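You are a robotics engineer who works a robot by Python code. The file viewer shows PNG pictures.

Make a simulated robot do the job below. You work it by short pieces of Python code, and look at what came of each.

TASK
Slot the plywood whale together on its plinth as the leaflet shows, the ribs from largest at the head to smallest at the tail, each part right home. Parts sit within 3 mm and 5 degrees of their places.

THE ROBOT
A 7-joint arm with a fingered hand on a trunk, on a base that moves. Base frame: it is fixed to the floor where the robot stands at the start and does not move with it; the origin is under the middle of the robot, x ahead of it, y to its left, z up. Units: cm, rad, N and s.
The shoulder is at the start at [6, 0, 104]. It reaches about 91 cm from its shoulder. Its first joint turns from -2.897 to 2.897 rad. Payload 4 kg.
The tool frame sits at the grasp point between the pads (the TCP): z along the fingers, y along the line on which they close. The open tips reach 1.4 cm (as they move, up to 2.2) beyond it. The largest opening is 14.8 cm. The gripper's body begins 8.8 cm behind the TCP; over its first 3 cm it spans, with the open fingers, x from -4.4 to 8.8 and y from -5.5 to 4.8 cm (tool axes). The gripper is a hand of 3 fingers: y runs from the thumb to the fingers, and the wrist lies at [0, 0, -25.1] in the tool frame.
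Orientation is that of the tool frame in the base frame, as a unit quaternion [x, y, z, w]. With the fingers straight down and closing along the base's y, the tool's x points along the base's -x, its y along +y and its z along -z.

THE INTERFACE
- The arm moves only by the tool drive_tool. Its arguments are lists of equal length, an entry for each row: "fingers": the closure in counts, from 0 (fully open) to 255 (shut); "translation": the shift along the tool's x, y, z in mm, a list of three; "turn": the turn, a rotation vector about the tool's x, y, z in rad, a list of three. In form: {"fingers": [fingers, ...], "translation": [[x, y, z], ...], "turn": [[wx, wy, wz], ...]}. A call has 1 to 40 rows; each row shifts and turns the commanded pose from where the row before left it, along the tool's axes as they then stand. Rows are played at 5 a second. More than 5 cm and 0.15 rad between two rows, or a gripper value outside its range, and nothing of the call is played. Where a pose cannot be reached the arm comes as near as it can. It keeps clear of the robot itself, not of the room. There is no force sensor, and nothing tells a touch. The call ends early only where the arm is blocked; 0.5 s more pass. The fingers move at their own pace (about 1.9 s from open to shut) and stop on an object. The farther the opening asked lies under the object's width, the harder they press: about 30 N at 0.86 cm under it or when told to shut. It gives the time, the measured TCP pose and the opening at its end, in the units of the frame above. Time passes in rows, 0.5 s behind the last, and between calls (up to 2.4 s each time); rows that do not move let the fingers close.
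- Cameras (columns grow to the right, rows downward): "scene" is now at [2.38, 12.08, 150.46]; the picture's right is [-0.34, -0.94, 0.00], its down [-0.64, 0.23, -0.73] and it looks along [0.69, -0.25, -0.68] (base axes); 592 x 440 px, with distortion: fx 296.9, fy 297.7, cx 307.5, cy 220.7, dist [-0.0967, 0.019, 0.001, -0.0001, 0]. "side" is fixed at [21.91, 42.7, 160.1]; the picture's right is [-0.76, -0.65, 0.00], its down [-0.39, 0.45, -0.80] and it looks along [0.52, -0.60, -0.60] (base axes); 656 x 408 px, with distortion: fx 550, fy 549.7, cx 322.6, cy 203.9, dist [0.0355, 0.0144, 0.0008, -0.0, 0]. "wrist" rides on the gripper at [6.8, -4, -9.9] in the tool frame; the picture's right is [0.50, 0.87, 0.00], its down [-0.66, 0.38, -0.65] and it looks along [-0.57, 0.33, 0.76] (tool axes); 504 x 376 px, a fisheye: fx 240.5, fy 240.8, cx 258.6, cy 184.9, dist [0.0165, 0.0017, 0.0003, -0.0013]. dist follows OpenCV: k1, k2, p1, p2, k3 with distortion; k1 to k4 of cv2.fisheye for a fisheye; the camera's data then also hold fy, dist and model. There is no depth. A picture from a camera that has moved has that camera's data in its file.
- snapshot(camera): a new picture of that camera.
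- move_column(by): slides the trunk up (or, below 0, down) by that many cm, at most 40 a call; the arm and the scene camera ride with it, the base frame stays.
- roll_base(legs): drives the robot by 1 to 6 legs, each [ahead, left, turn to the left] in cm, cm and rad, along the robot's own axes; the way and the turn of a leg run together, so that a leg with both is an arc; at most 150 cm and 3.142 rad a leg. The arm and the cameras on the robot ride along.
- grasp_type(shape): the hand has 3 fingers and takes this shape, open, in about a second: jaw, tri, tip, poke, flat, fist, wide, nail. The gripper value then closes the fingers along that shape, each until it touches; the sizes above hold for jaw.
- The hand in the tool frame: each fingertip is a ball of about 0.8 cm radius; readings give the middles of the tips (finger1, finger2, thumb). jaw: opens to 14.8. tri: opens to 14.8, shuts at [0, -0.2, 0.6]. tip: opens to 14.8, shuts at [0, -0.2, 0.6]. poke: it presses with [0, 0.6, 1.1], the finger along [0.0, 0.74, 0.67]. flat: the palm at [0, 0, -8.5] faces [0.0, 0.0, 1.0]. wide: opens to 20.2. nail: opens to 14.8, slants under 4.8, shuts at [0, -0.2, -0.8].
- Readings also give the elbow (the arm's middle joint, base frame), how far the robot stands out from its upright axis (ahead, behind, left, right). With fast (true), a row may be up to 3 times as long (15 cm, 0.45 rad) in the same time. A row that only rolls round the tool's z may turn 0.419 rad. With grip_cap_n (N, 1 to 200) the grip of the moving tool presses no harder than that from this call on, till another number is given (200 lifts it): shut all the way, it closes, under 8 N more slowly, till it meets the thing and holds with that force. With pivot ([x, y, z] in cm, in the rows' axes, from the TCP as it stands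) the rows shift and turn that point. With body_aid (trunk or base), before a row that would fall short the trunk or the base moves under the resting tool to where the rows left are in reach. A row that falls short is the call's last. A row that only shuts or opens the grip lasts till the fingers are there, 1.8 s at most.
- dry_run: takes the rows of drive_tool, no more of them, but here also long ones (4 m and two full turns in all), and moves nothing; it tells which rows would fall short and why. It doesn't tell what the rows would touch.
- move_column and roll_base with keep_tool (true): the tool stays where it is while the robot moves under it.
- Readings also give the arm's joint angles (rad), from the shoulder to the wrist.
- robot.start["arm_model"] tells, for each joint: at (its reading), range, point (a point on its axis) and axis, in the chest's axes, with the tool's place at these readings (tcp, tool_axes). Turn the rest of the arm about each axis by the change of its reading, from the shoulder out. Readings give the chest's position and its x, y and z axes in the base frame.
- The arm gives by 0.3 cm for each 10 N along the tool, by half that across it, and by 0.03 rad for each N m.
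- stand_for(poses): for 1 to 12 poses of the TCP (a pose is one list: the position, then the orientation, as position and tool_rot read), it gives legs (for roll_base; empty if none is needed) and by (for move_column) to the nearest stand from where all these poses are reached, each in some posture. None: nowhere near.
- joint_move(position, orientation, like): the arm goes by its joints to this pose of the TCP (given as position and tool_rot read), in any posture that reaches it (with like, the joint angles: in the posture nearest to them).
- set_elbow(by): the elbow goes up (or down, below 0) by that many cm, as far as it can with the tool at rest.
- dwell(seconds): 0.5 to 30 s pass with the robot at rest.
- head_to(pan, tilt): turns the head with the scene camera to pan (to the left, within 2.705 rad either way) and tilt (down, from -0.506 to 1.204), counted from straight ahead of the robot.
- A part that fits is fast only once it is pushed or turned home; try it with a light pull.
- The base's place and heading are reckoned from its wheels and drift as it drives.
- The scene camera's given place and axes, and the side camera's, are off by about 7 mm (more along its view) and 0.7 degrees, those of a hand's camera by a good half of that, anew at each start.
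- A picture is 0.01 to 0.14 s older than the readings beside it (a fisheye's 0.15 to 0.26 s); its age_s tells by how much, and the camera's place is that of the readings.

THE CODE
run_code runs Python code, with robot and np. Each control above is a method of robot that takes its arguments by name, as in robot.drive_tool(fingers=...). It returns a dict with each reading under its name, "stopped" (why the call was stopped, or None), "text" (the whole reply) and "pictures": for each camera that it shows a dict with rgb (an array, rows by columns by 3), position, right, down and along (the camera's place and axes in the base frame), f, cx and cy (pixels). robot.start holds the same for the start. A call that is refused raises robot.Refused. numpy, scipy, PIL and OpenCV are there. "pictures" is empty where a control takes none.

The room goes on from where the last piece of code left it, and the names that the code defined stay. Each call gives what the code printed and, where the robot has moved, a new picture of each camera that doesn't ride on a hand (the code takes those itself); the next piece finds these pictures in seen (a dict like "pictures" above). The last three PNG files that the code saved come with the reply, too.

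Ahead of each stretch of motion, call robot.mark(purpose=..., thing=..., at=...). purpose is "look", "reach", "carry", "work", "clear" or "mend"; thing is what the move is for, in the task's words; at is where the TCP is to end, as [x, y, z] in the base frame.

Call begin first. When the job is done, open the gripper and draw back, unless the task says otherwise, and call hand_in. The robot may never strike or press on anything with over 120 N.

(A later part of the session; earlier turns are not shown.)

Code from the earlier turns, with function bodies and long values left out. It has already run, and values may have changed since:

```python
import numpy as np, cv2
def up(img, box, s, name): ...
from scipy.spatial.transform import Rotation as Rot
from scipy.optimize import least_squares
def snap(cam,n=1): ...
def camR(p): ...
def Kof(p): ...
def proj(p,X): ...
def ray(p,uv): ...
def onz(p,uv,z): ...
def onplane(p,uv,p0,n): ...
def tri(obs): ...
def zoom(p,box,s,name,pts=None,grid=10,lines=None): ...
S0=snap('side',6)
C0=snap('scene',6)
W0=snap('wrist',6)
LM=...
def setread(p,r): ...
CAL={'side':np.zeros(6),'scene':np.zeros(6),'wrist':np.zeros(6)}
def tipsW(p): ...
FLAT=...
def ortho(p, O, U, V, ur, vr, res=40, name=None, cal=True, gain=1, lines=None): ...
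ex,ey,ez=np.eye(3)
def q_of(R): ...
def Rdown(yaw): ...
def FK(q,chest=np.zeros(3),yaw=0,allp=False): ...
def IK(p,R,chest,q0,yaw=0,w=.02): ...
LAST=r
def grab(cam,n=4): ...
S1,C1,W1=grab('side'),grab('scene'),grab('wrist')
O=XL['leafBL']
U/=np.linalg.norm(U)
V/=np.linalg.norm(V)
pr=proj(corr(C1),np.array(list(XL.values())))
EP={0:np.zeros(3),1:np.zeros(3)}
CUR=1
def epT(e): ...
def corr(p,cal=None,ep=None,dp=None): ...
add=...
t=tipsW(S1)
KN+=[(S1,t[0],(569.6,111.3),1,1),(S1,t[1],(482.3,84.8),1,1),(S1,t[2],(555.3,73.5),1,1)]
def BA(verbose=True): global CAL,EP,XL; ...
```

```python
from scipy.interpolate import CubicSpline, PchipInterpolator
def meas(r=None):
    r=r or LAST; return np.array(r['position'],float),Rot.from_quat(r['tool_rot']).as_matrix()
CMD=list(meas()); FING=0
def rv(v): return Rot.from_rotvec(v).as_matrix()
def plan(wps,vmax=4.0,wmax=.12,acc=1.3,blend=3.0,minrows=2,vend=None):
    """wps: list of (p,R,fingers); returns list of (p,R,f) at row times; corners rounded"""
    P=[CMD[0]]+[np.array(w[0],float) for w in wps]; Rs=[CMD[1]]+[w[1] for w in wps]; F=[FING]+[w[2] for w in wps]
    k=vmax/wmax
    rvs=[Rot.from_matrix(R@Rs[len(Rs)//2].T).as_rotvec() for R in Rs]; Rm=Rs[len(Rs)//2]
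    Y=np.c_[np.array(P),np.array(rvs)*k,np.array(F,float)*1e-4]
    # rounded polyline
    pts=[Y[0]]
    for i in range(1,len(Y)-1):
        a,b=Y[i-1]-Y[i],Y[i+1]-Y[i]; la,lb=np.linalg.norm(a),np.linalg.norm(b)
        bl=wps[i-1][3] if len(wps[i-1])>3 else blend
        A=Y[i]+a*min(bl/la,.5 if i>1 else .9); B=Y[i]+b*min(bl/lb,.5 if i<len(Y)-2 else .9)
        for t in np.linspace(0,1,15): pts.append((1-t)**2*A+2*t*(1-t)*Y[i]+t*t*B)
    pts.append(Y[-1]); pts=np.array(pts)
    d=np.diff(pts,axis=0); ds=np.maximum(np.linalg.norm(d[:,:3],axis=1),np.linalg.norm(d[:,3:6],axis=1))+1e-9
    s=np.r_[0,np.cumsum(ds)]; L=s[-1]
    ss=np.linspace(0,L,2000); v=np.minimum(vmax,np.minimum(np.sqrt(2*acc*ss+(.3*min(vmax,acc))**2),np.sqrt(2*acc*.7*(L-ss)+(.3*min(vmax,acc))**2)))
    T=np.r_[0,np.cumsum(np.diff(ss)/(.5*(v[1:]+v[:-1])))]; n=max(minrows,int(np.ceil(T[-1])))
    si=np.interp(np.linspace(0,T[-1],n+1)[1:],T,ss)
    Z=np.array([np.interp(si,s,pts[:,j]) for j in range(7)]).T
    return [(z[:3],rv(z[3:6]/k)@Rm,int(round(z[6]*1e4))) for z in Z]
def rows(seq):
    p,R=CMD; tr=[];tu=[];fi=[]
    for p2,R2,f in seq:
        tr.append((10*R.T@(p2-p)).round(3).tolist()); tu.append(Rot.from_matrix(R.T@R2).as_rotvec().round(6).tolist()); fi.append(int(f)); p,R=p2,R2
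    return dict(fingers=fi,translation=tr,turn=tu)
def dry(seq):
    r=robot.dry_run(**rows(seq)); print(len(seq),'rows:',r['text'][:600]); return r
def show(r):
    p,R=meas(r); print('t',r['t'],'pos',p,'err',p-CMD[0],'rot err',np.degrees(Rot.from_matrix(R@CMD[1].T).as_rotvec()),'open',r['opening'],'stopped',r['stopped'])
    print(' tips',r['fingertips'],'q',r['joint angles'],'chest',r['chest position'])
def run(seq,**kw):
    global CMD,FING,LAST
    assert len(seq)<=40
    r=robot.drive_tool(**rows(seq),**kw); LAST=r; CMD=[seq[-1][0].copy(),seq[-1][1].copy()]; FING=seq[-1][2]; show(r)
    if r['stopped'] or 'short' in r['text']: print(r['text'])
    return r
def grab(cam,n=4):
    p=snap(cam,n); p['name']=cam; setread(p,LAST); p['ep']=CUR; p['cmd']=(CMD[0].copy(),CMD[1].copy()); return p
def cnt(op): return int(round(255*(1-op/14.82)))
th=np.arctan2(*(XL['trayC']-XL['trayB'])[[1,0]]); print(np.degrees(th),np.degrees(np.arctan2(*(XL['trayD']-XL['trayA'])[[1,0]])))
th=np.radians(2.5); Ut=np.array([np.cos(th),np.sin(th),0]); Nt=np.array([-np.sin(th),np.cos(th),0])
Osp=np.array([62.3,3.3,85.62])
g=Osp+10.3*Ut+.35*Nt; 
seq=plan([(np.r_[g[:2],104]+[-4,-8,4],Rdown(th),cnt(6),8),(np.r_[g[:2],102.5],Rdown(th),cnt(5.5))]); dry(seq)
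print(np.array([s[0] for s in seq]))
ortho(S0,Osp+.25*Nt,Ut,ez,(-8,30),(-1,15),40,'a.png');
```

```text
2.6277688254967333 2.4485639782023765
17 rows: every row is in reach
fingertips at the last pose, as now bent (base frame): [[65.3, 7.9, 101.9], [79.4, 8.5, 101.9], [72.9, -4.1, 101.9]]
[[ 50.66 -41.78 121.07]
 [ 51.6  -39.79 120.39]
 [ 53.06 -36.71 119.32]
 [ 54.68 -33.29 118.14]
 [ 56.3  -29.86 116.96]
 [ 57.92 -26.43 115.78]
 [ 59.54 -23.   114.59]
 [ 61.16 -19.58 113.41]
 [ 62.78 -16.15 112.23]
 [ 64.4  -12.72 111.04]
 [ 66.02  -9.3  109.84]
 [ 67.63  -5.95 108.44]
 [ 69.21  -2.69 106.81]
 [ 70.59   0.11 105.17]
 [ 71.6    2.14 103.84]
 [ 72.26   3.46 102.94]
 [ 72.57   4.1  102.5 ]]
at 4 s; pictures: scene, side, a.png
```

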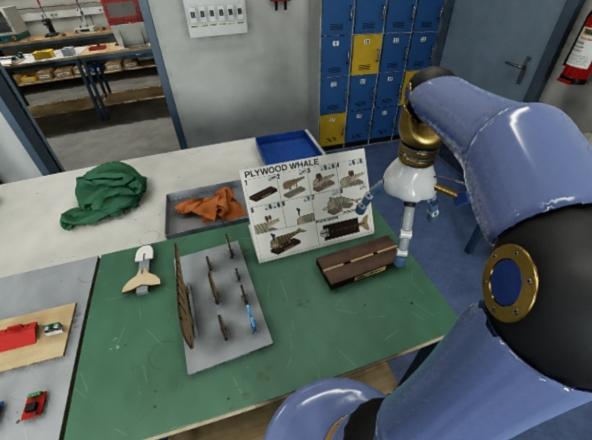

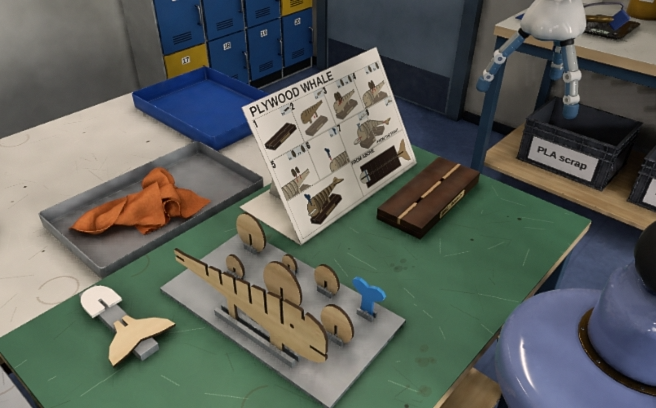

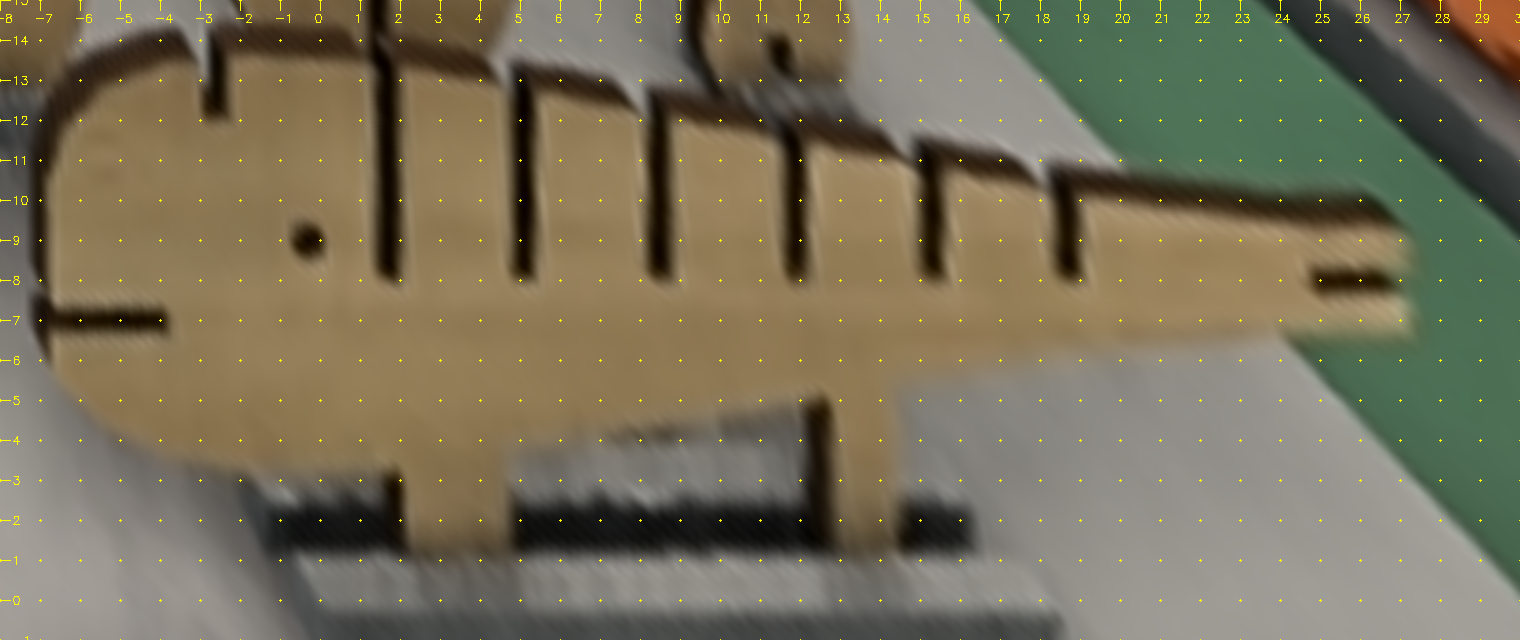

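```python
robot.mark(purpose='reach',thing='whale spine',at=[72.6,4.1,96.2])
run(seq)
S2,C2,W2=grab('side'),grab('scene'),grab('wrist')
zoom(W2,(0,0,504,376),3,'a.png',grid=20,pts=proj(corr(W2),tipsW(W2)))
```

```text
t 8.0 pos [ 72.49   4.09 102.28] err [-0.08 -0.01 -0.22] rot err [-0.    0.23 -0.21] open 5.54 stopped None
 tips [[3.15, 1.83, 0.56], [-3.05, 1.86, 0.58], [-0.04, -3.44, 0.6]] q [-0.808, 0.892, -0.625, 1.08, 0.492, 1.309, -1.36] chest [15.24, -24.6, 114.07]
at 8 s; pictures: scene, side, a.png
```

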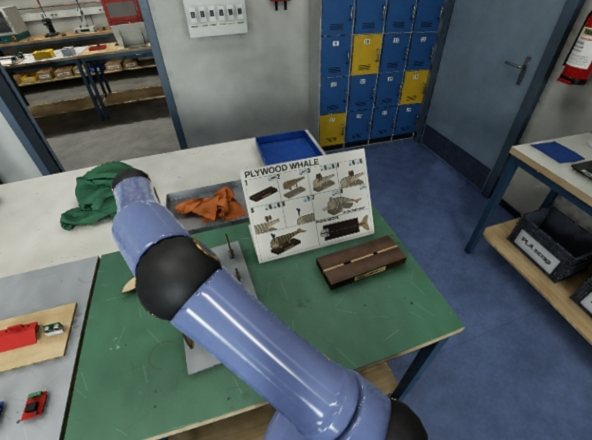

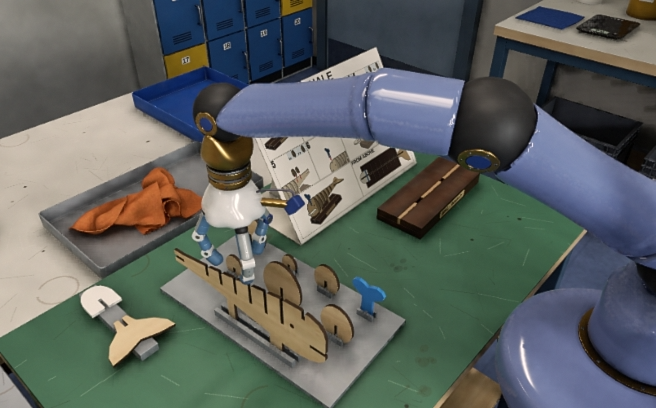

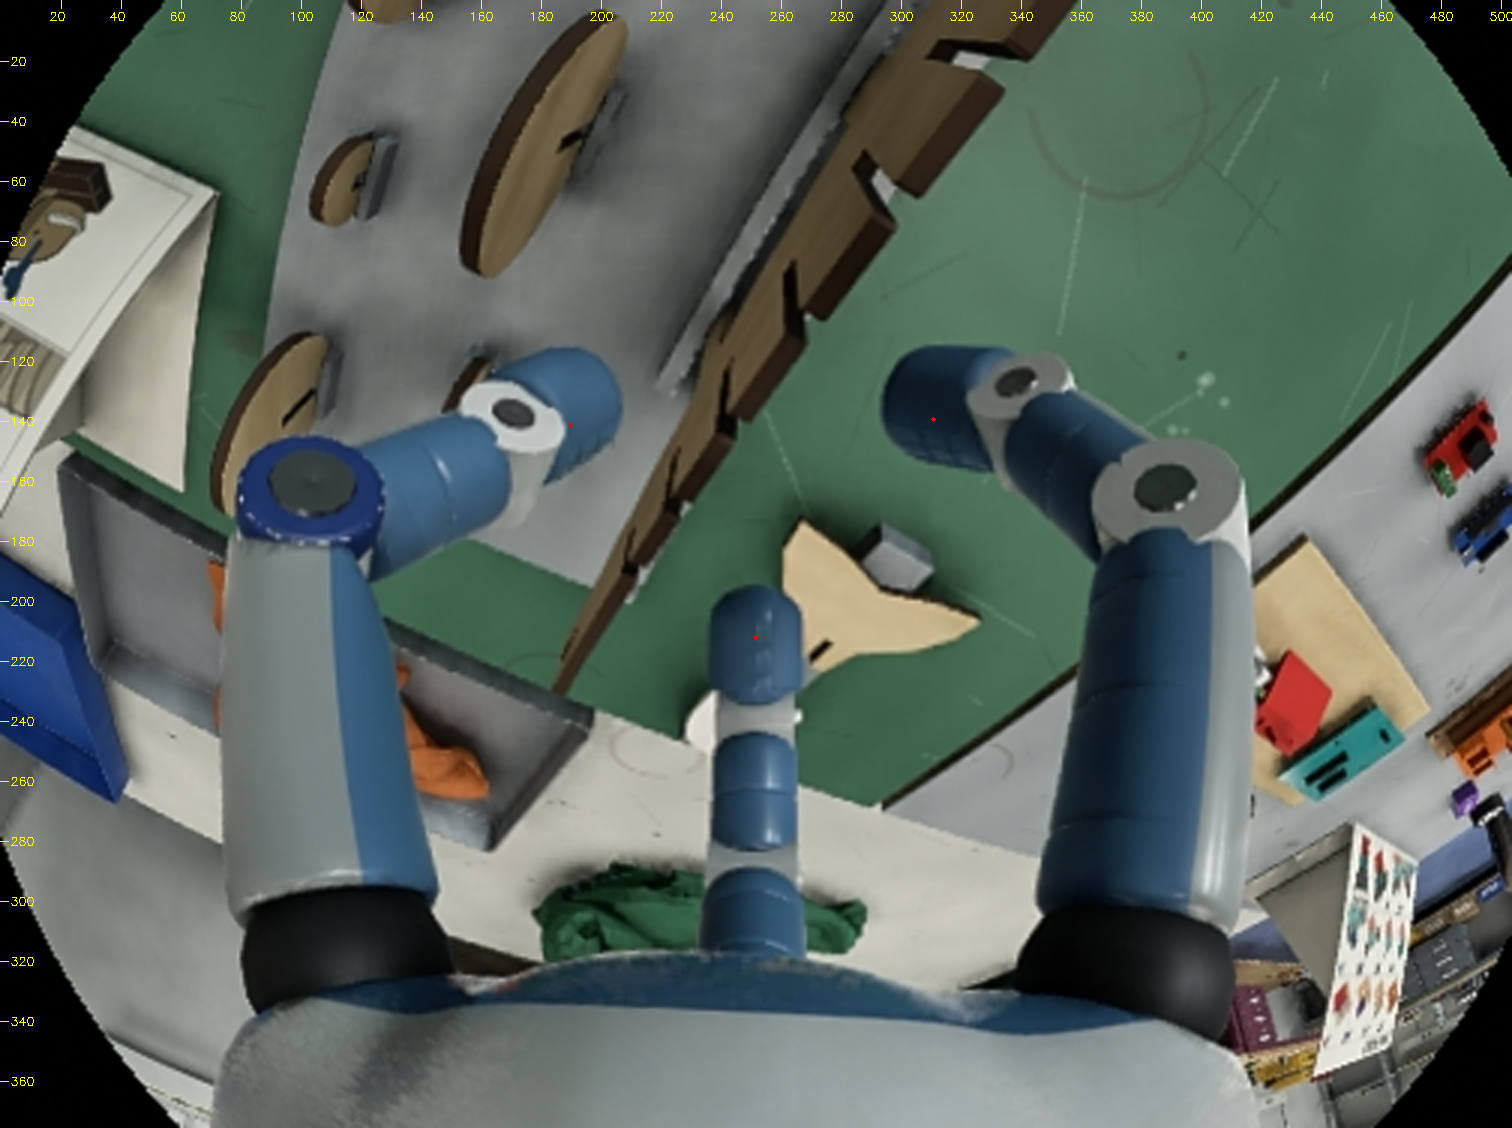

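```python
TH=0.5
SLU=np.array([1.7,5.1,8.5,11.9,15.3,18.7]); SW=.3
topu=[-3.0,-1,1.4,2.0,4.8,5.4,8.2,8.8,11.6,12.2,15.0,15.6,18.4,19.0,23,27.3]
topv=[13.5,13.55,13.4,13.35,12.85,12.75,12.1,12.0,11.45,11.35,10.8,10.7,10.1,10.0,9.5,9.25]
def spine_outline():
    T=lambda u:np.interp(u,topu,topv)
    o=[(-6.7,7.3),(-6.7,10.5),(-6.1,11.9),(-4.9,13.0),(-3.0,13.5),(-3.0,12.0),(-2.4,12.0),(-2.4,13.53),(-1,13.55)]
    for u in SLU: o+=[(u-SW,T(u-SW)),(u-SW,8),(u+SW,8),(u+SW,T(u+SW))]
    o+=[(23,9.5),(27.3,9.25),(27.3,8.3),(24.8,8.3),(24.8,7.7),(27.3,7.7),(27.3,6.6),(23,6.5),(18.5,6.0),(14.35,5.3),(14.35,0),(12.75,0),(12.75,5.05),(4.75,3.6),(4.75,0),(2.15,0),(2.15,3.2),(-1.5,3.15),(-4,3.6),(-5.7,4.7),(-6.7,6),(-6.7,6.7),(-3.8,6.7),(-3.8,7.3)]
    return np.array(o)
def dens(o,step=.25,closed=True):
    o=np.array(o,float); 
    if closed: o=np.r_[o,o[:1]]
    out=[]
    for a,b in zip(o[:-1],o[1:]):
        n=max(1,int(np.ceil(np.linalg.norm(b-a)/step))); out+=[a+(b-a)*t for t in np.arange(n)/n]
    return np.array(out+[o[-1]])
# part frame: x=u, y=normal, z=v
def plate3(o,y): o=np.array(o); return np.c_[o[:,0],np.full(len(o),y),o[:,1]]
def wire(p,pose,o,faces=None):
    q=corr(p); t,R=pose; side=np.sign((q['position']-t)@R[:,1]); L=[]
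    for s in (faces or (side,)): L.append(proj(q,plate3(dens(o),s*TH/2)@R.T+t))
    return L
SP=[Osp.copy(),rv([0,0,th])]
zoom(W2,(170,0,360,240),6,'a.png',lines=wire(W2,SP,spine_outline()))
zoom(W2,(230,0,360,145),10,'b.png')
```

```text
at 8 s; pictures: a.png, b.png
```

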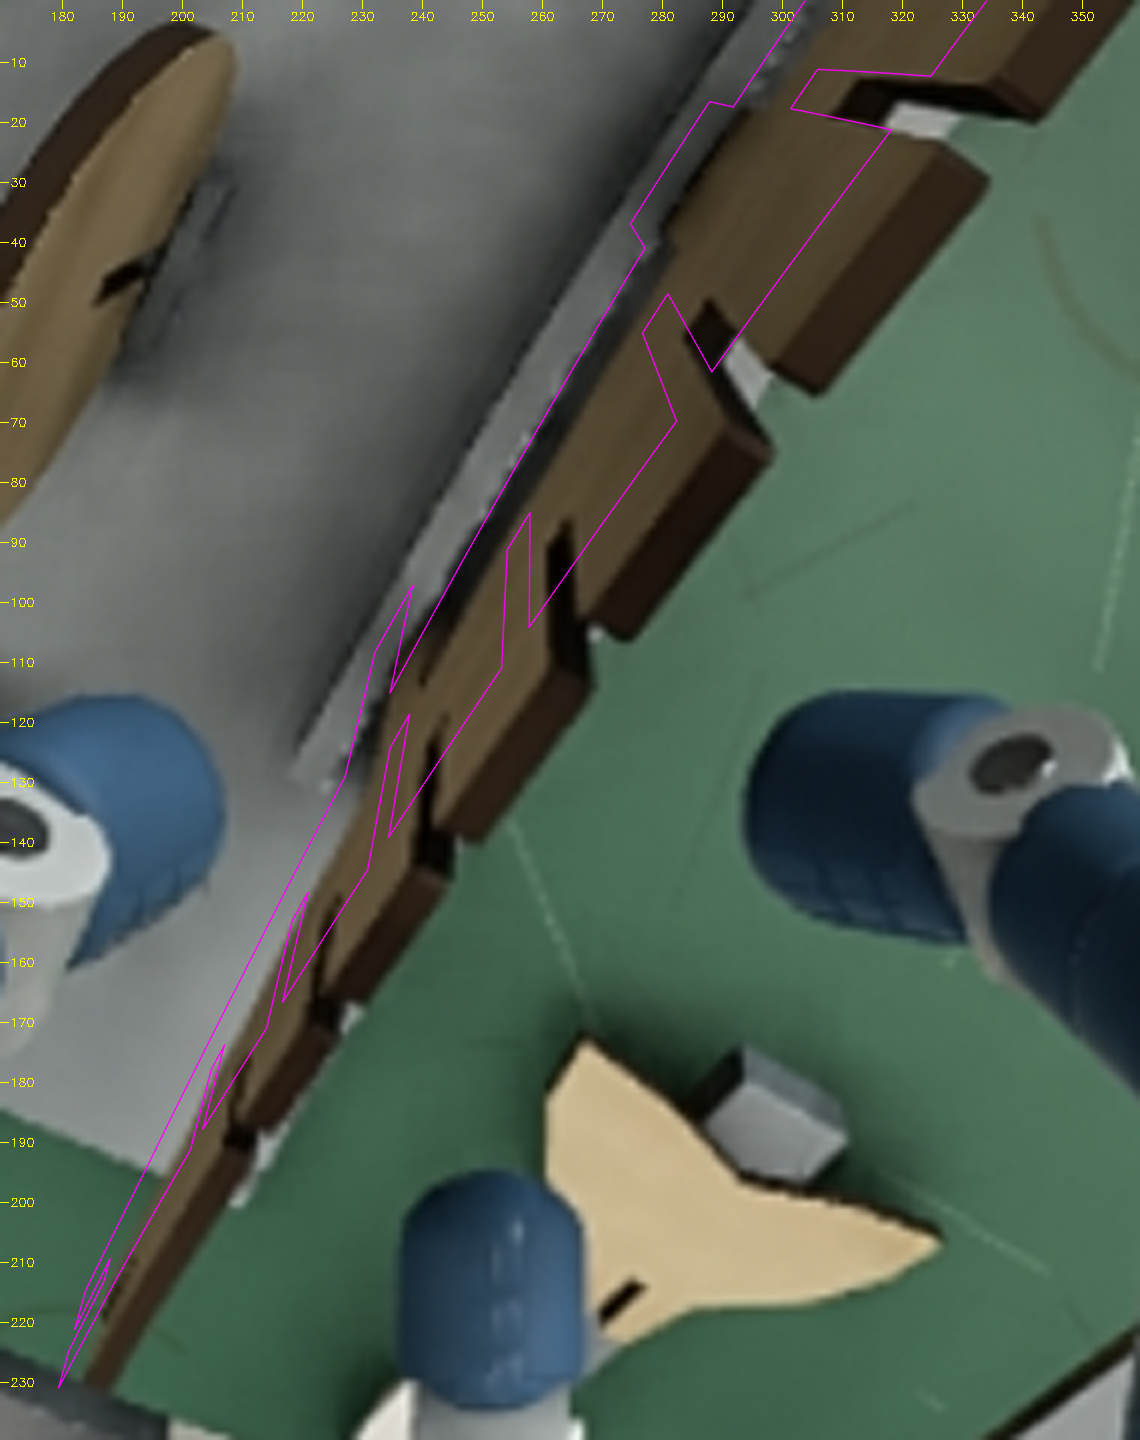

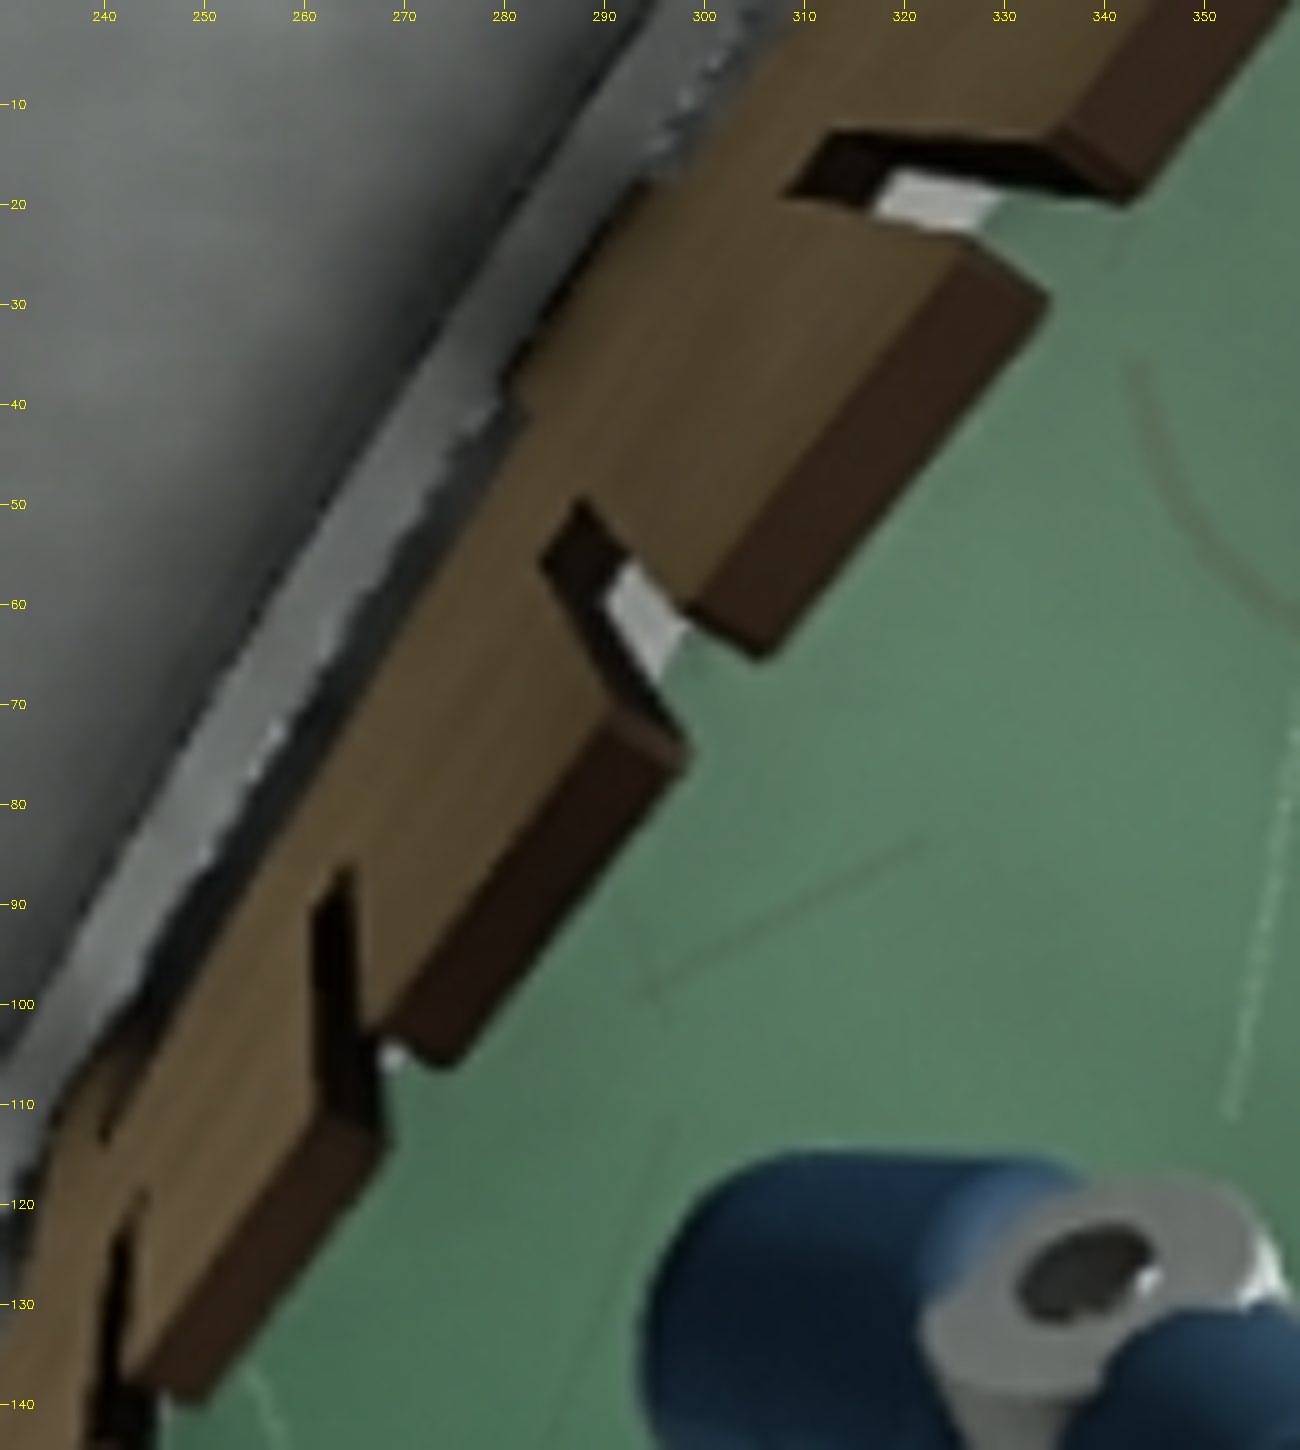

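```python
zoom(S2,(185,185,305,290),11,'a.png',pts=proj(corr(S2),tipsW(S2)))
zoom(W2,(30,0,215,180),7,'b.png',pts=proj(corr(W2),np.array(list(XL.values()))))
zoom(W2,(175,140,335,260),9,'c.png',pts=proj(corr(W2),np.array(list(XL.values()))))
```

```text
at 8 s; pictures: a.png, b.png, c.png
```

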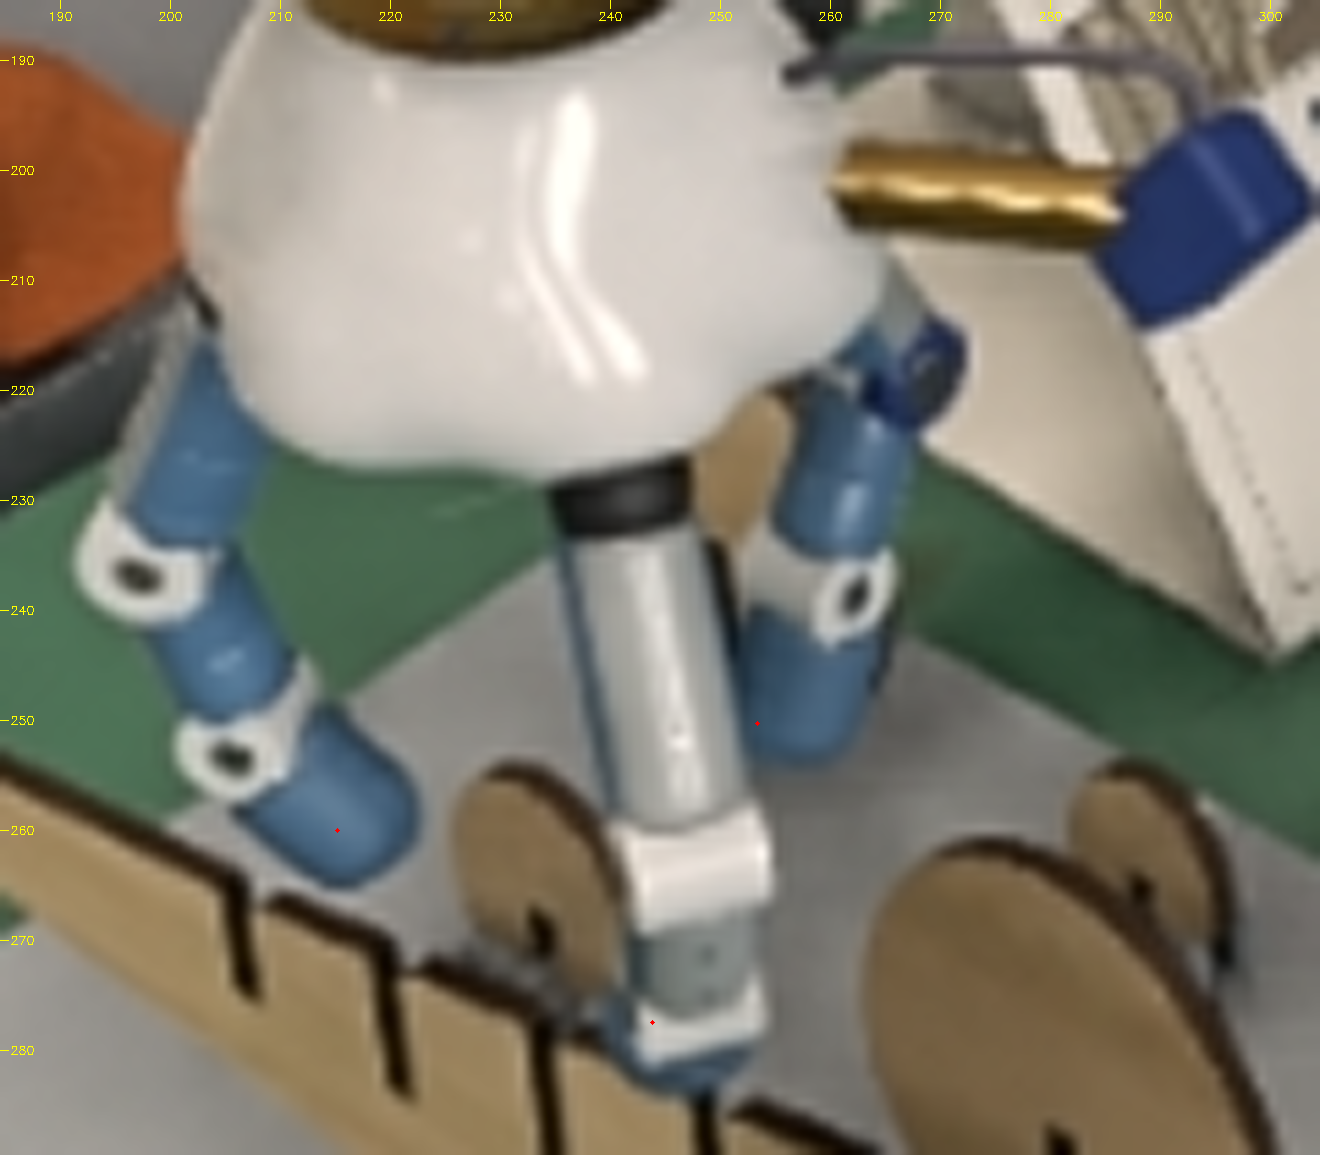

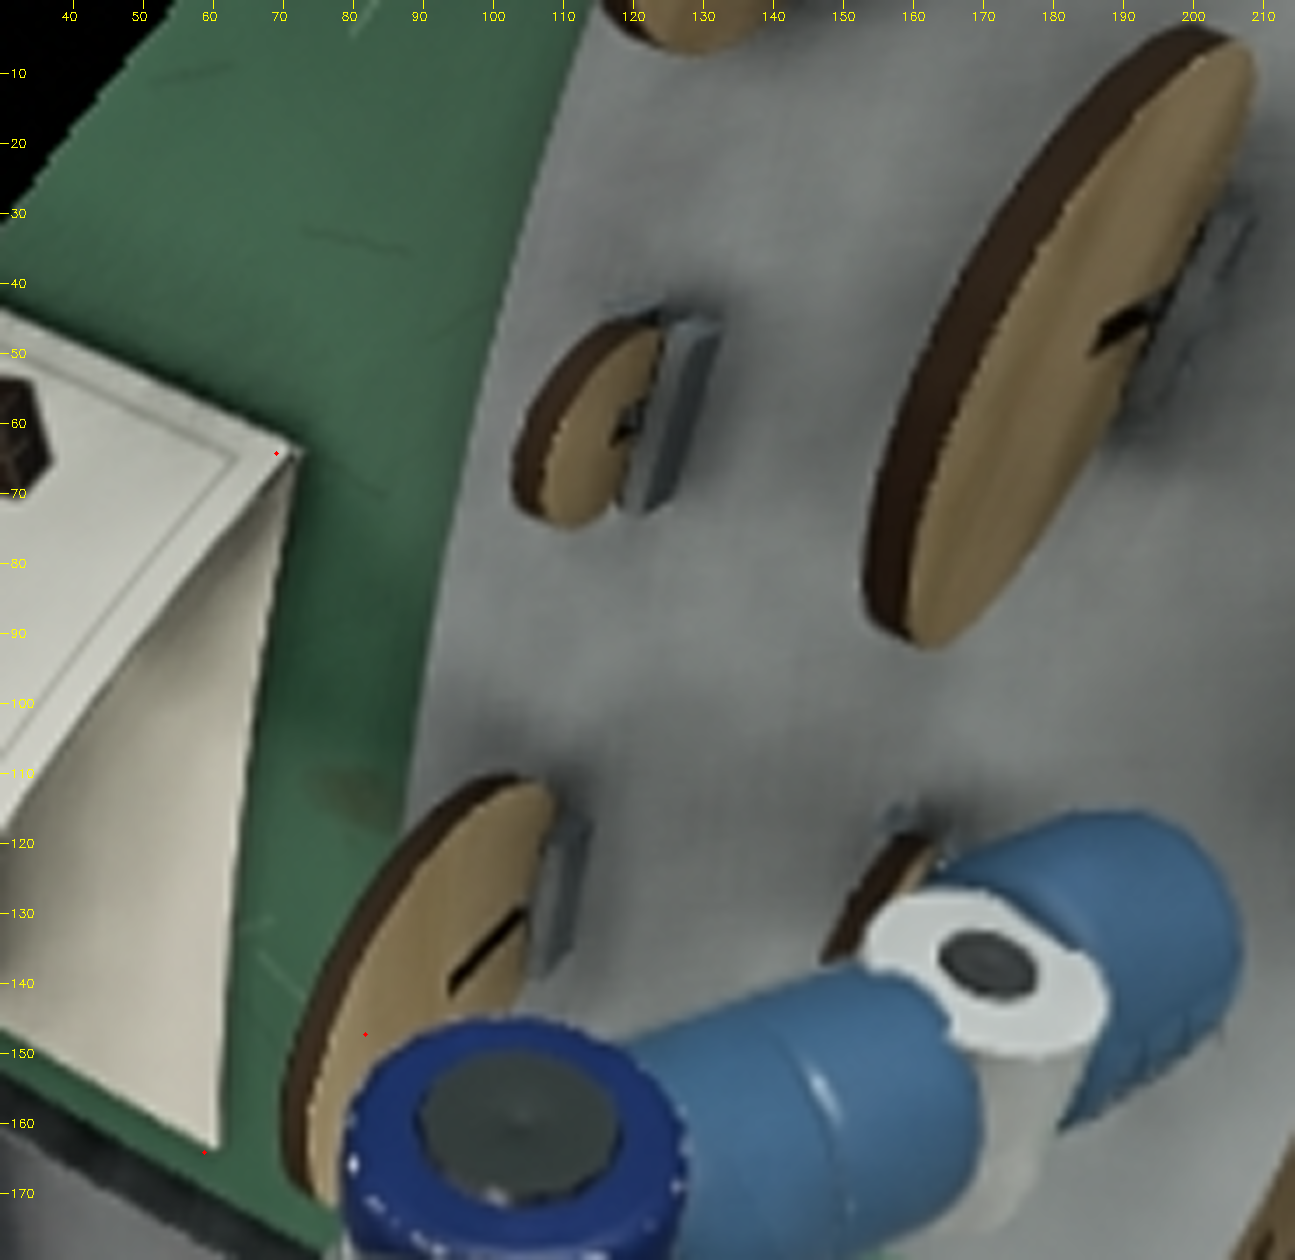

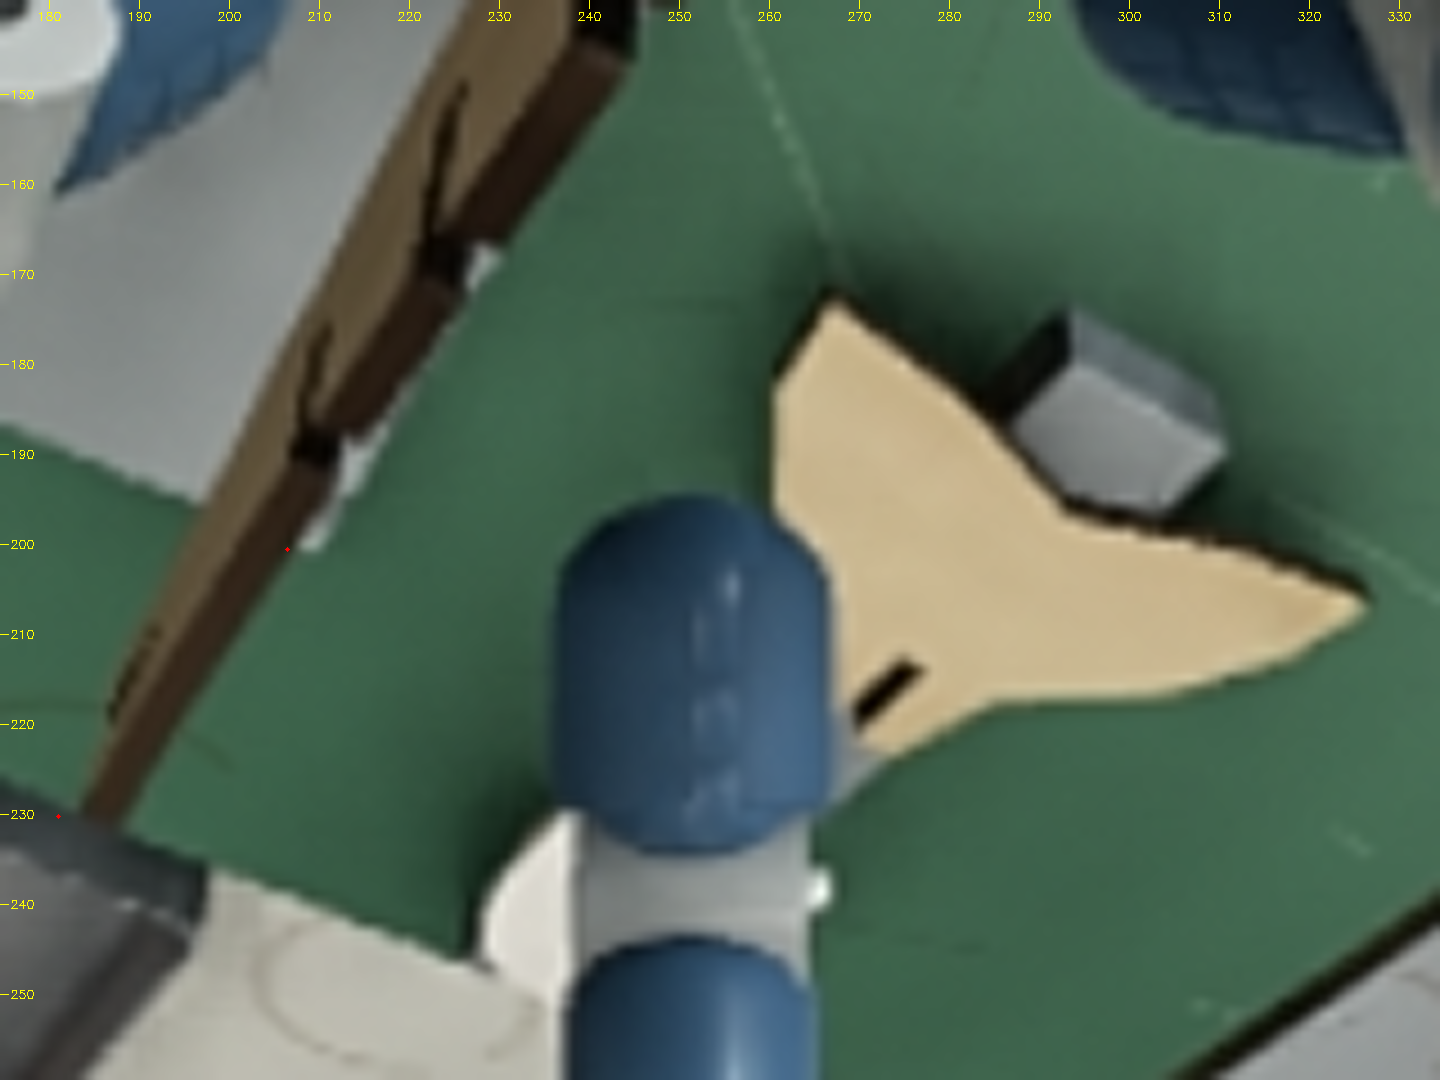

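```python
LM['leafBL'].append((W2,(72.7,64))); LM['leafFoot'].append((W2,(61,163.6))); LM['trayC'].append((W2,(209.6,201.2))); LM['tail'].append((W2,(186,231)))
LM['flR']=[(S0,(174.9,322.7)),(W2,(267.2,172.7))]; LM['flL']=[(S0,(112.9,365.6)),(W2,(326.7,207)),(C0,(190.8,216.4))]
LM['flN']=[(S0,(140.5,338.7)),(W2,(293.3,196.7))]; LM['barL']=[(S0,(140.5,354.5)),(W2,(311,189.3))]; LM['barR']=[(S0,(157.6,343)),(W2,(294,179.2))]
LM['barRb']=[(S0,(158.6,349)),(W2,(293.8,173.7))]; LM['ribFs']=[(S0,(249.6,233.5)),(W2,(94,140.3))]; LM['ribBs']=[(S0,(280.8,287)),(W2,(186,48.5))]
FLAT[0].append('barRb'); FLAT+=[['flR','flL','flN'],['barL','barR']]
# fingertip caps: (picture, finger index, pixel, inward slant of the last link, sigma)
FT=[(S0,0,(594.8,297.8),0,1),(S0,1,(484.2,245.5),0,1),(S0,2,(573.8,223.5),0,1),(C0,0,(399.2,261.2),0,.7),(C0,1,(359.6,210),0,.7),(C0,2,(431.6,217.8),0,.7),
 (S1,0,(569.6,111.3),0,1),(S1,1,(482.3,84.8),0,1),(S1,2,(555.3,73.5),0,1),(S2,1,(215.8,258.5),.7,1),(S2,2,(257.3,248),.7,1),
 (W0,0,(394.5,100),0,2),(W0,1,(252,251.3),0,1.5),(W0,2,(110.3,100),0,2),(W2,0,(313.2,134.7),.7,1.5),(W2,1,(251.7,210),.7,1.5),(W2,2,(188.3,134.3),.7,1.5)]
HAND={id(S0):W0,id(C0):W0,id(W0):W0,id(S1):W1,id(S2):W2,id(W2):W2}
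DEL=0.
def hand_pose(w,ep=None,dp=None):
    if dp is None: dp=w.get('dp',np.zeros(6))
    Rd=rv(dp[3:]); Rz,t=epT((ep or EP)[w['ep']])
    return Rz@(w['position']+dp[:3]+Rd@(w['tcp']-w['position']))+t, Rz@Rd@w['Rt']
def BA(verbose=True):
    global CAL,XL,EP,DEL
    names=list(LM); cams=['side','scene','wrist']; eps=[e for e in EP if e!=CUR]
    pics={}
    for k in names:
        for p,uv in LM[k]: pics.setdefault(id(p),[p,[],[]]); pics[id(p)][1].append(names.index(k)); pics[id(p)][2].append(uv)
    wp=[v[0] for v in pics.values() if v[0]['name']!='side']
    n1=18+3*len(eps); n2=n1+6*len(wp)
    x0=np.r_[np.concatenate([CAL[c] for c in cams]),np.concatenate([EP[e] for e in eps]),np.concatenate([p.get('dp',np.zeros(6)) for p in wp]),np.concatenate([tri([(corr(p),uv) for p,uv in LM[k]])[0] for k in names]),DEL]
    def un(x):
        cal={c:x[6*i:6*i+6] for i,c in enumerate(cams)}; ep={e:x[18+3*i:21+3*i] for i,e in enumerate(eps)}; ep[CUR]=np.zeros(3)
        dp={id(p):x[n1+6*i:n1+6*i+6] for i,p in enumerate(wp)}; return cal,ep,dp,x[n2:-1].reshape(-1,3),x[-1]
    def ft(cal,ep,dp,de):
        out=[]
        for p,i,uv,sl,s in FT:
            w=HAND[id(p)]; t,R=hand_pose(w,ep,dp.get(id(w))); tp=w['tips'][i]; rad=np.r_[tp[:2],0]/np.hypot(*tp[:2])
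            X=t+R@(tp+de*(np.cos(sl)*ez-np.sin(sl)*rad)); out.append(proj(corr(p,cal,ep,dp.get(id(p))),X)[0]-uv)
        return np.array(out)
    sig=np.array([a[4] for a in FT])[:,None]
    def f(x):
        cal,ep,dp,X,de=un(x); r=[]
        for i,(p,ix,uv) in pics.items(): r.append(((proj(corr(p,cal,ep,dp.get(i)),X[ix])-np.array(uv))/.35).ravel())
        r.append((ft(cal,ep,dp,de)/sig).ravel())
        for g in FLAT:
            z=X[[names.index(k) for k in g],2]; r.append((z-z.mean())/.03)
        for c in cams:
            s=.55 if c=='wrist' else 1
            r+=[cal[c][:3]/(s*np.array([.5,.5,.8])),cal[c][3:]/(s*.008)]
        for e in eps: r.append(ep[e]/np.array([1,1,.01]))
        for v in dp.values(): r.append(v/np.array([.12,.12,.12,.003,.003,.003]))
        r.append([de/.3]); return np.concatenate(r)
    s=least_squares(f,x0,loss='soft_l1',f_scale=1.5,x_scale='jac',max_nfev=30)
    CAL,EP,dp,X,DEL=un(s.x); XL=dict(zip(names,X))
    for p in wp: p['dp']=dp[id(p)]
    if verbose:
        for c in cams: print(c,CAL[c][:3],np.degrees(CAL[c][3:]))
        print('del',DEL,{e:(v[:2],np.degrees(v[2])) for e,v in EP.items()})
        for p in wp: print(p['name'],p['dp'][:3],np.degrees(p['dp'][3:]))
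        for k in names: print(k,XL[k],[np.round(np.linalg.norm(proj(corr(p),XL[k])[0]-uv),1).tolist() for p,uv in LM[k]])
        print(ft(CAL,EP,dp,DEL).round(1).tolist())
BA()
```

```text
side [ 0.08  0.13 -0.38] [0.08 0.12 0.21]
scene [ 0.17 -0.01  0.49] [-0.27 -0.21 -0.6 ]
wrist [0.57 0.29 0.09] [ 0.21 -0.13  0.15]
del -0.2758130573904239 {0: (array([-0.21,  0.58]), np.float64(0.20228475714270006)), 1: (array([0., 0.]), np.float64(0.0))}
scene [ 0.01 -0.05  0.  ] [ 0.02 -0.05 -0.08]
wrist [-0.01  0.06  0.06] [0.05 0.02 0.06]
wrist [-0.01  0.05 -0.05] [ 0.1  -0.08  0.02]
scene [-0.01  0.03 -0.01] [-0.01  0.01  0.01]
wrist [ 0.03 -0.11 -0.  ] [-0.14 -0.05  0.05]
trayA [ 53.39 -15.7   85.92] [0.3, 0.0, 0.1, 0.1, 0.3]
trayB [52.28  6.03 85.94] [0.2, 0.3, 0.5, 0.1]
trayC [92.13  7.97 85.92] [0.5, 0.1, 0.3, 0.3, 0.3]
leafBL [ 81.11 -18.58  85.32] [0.2, 0.1, 0.6, 0.1, 0.4, 0.1]
leafFoot [100.31 -19.04  85.21] [0.2, 0.2, 0.2]
leafTL [ 96.92 -19.51 110.93] [0.0, 0.1]
eye [62.09  3.66 94.56] [0.4, 0.3, 0.8]
tail [89.29  4.92 95.15] [0.1, 0.3, 0.4, 0.2]
spot1 [ 51.24 -56.63  85.08] [0.3, 0.3, 0.2, 0.2, 0.1]
stain [ 62.15 -26.16  85.09] [0.4, 0.7, 0.3, 0.2, 0.2]
spot4 [ 73.06 -24.45  85.08] [0.2, 0.2, 0.1]
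spot3 [43.99 -2.23 85.09] [0.1, 0.1]
plNLt [ 63.59 -36.25  88.14] [0.1, 0.3, 0.2, 0.1]
plNLb [ 63.64 -36.38  85.1 ] [0.1, 0.7, 0.3, 0.1]
plNRt [ 64.81 -63.08  88.14] [0.1, 0.0, 0.0]
plNRb [ 64.78 -63.19  85.09] [0.2, 0.3, 0.2]
plFRt [ 75.69 -62.66  88.14] [0.1, 0.2, 0.1]
leafBR [ 80.41 -60.47  85.34] [0.6, 0.4, 0.1, 0.2]
slotR [ 69.82 -54.36  88.14] [0.2, 0.2, 0.1, 0.0]
slotF [ 69.44 -44.19  88.14] [0.2, 0.3, 0.1]
plFLt [ 74.52 -35.74  88.14] [0.1, 0.1, 0.2]
spot2 [ 55.57 -43.55  85.09] [0.2, 0.1, 0.2]
trayD [ 93.01 -13.85  85.93] [0.1, 0.1]
flR [81.85 11.9  87.18] [0.6, 0.4]
flL [82.3  23.48 87.18] [0.4, 0.2, 0.2]
flN [83.45 17.63 87.18] [0.2, 0.2]
barL [81.24 19.3  86.56] [0.2, 0.2]
barR [81.13 16.05 86.54] [0.2, 0.3]
barRb [81.14 16.2  85.09] [0.1, 0.1]
ribFs [ 87.08 -10.45  90.  ] [0.4, 0.2]
ribBs [71.65 -3.55 90.84] [0.0, 0.0]
[[-0.6, 0.3], [1.5, 1.0], [0.6, 1.5], [-0.2, -0.5], [0.7, 0.4], [0.0, 0.3], [-1.1, -0.6], [0.7, 0.0], [0.5, -0.4], [0.1, -0.4], [-1.6, -0.0], [-0.2, 0.3], [1.5, -2.0], [-0.2, -1.6], [0.2, 0.2], [-0.3, 1.1], [-0.9, 2.5]]
at 8 s; pictures: none, as the robot has not moved
```

```python
def intool(w,X): t,R=hand_pose(w); return R.T@(X-t)
for nm,w,o in [('k2',W2,[(W2,(103.7,160.3)),(S2,(268.5,218))]),('d2',W2,[(W2,(170.8,137.3)),(S2,(262.2,238.4))]),('k0',W0,[(W0,(85,160)),(C0,(435,201))]),('d0',W0,[(W0,(100,107.7)),(C0,(435,213.3))])]:
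    X,e=tri([(corr(p),uv) for p,uv in o]); print(nm,intool(w,X),e)
from scipy.ndimage import map_coordinates
import matplotlib.path as mpath
```

```text
k2 [ 1.1  -5.87 -4.74] [array([-1.7,  2.6]), array([0.2, 0.6])]
d2 [ 1.   -4.23 -1.75] [array([-0. ,  0.1]), array([0., 0.])]
k0 [ 1.13 -6.32 -5.17] [array([-1.8,  2.7]), array([0. , 0.5])]
d0 [ 0.88 -7.66 -1.77] [array([ 0.2, -1.1]), array([-0.1, -0.2])]
Traceback (most recent call last):
  File "code23", line 6, in <module>
    import matplotlib.path as mpath
ModuleNotFoundError: No module named 'matplotlib'
at 8 s; pictures: none, as the robot has not moved
```

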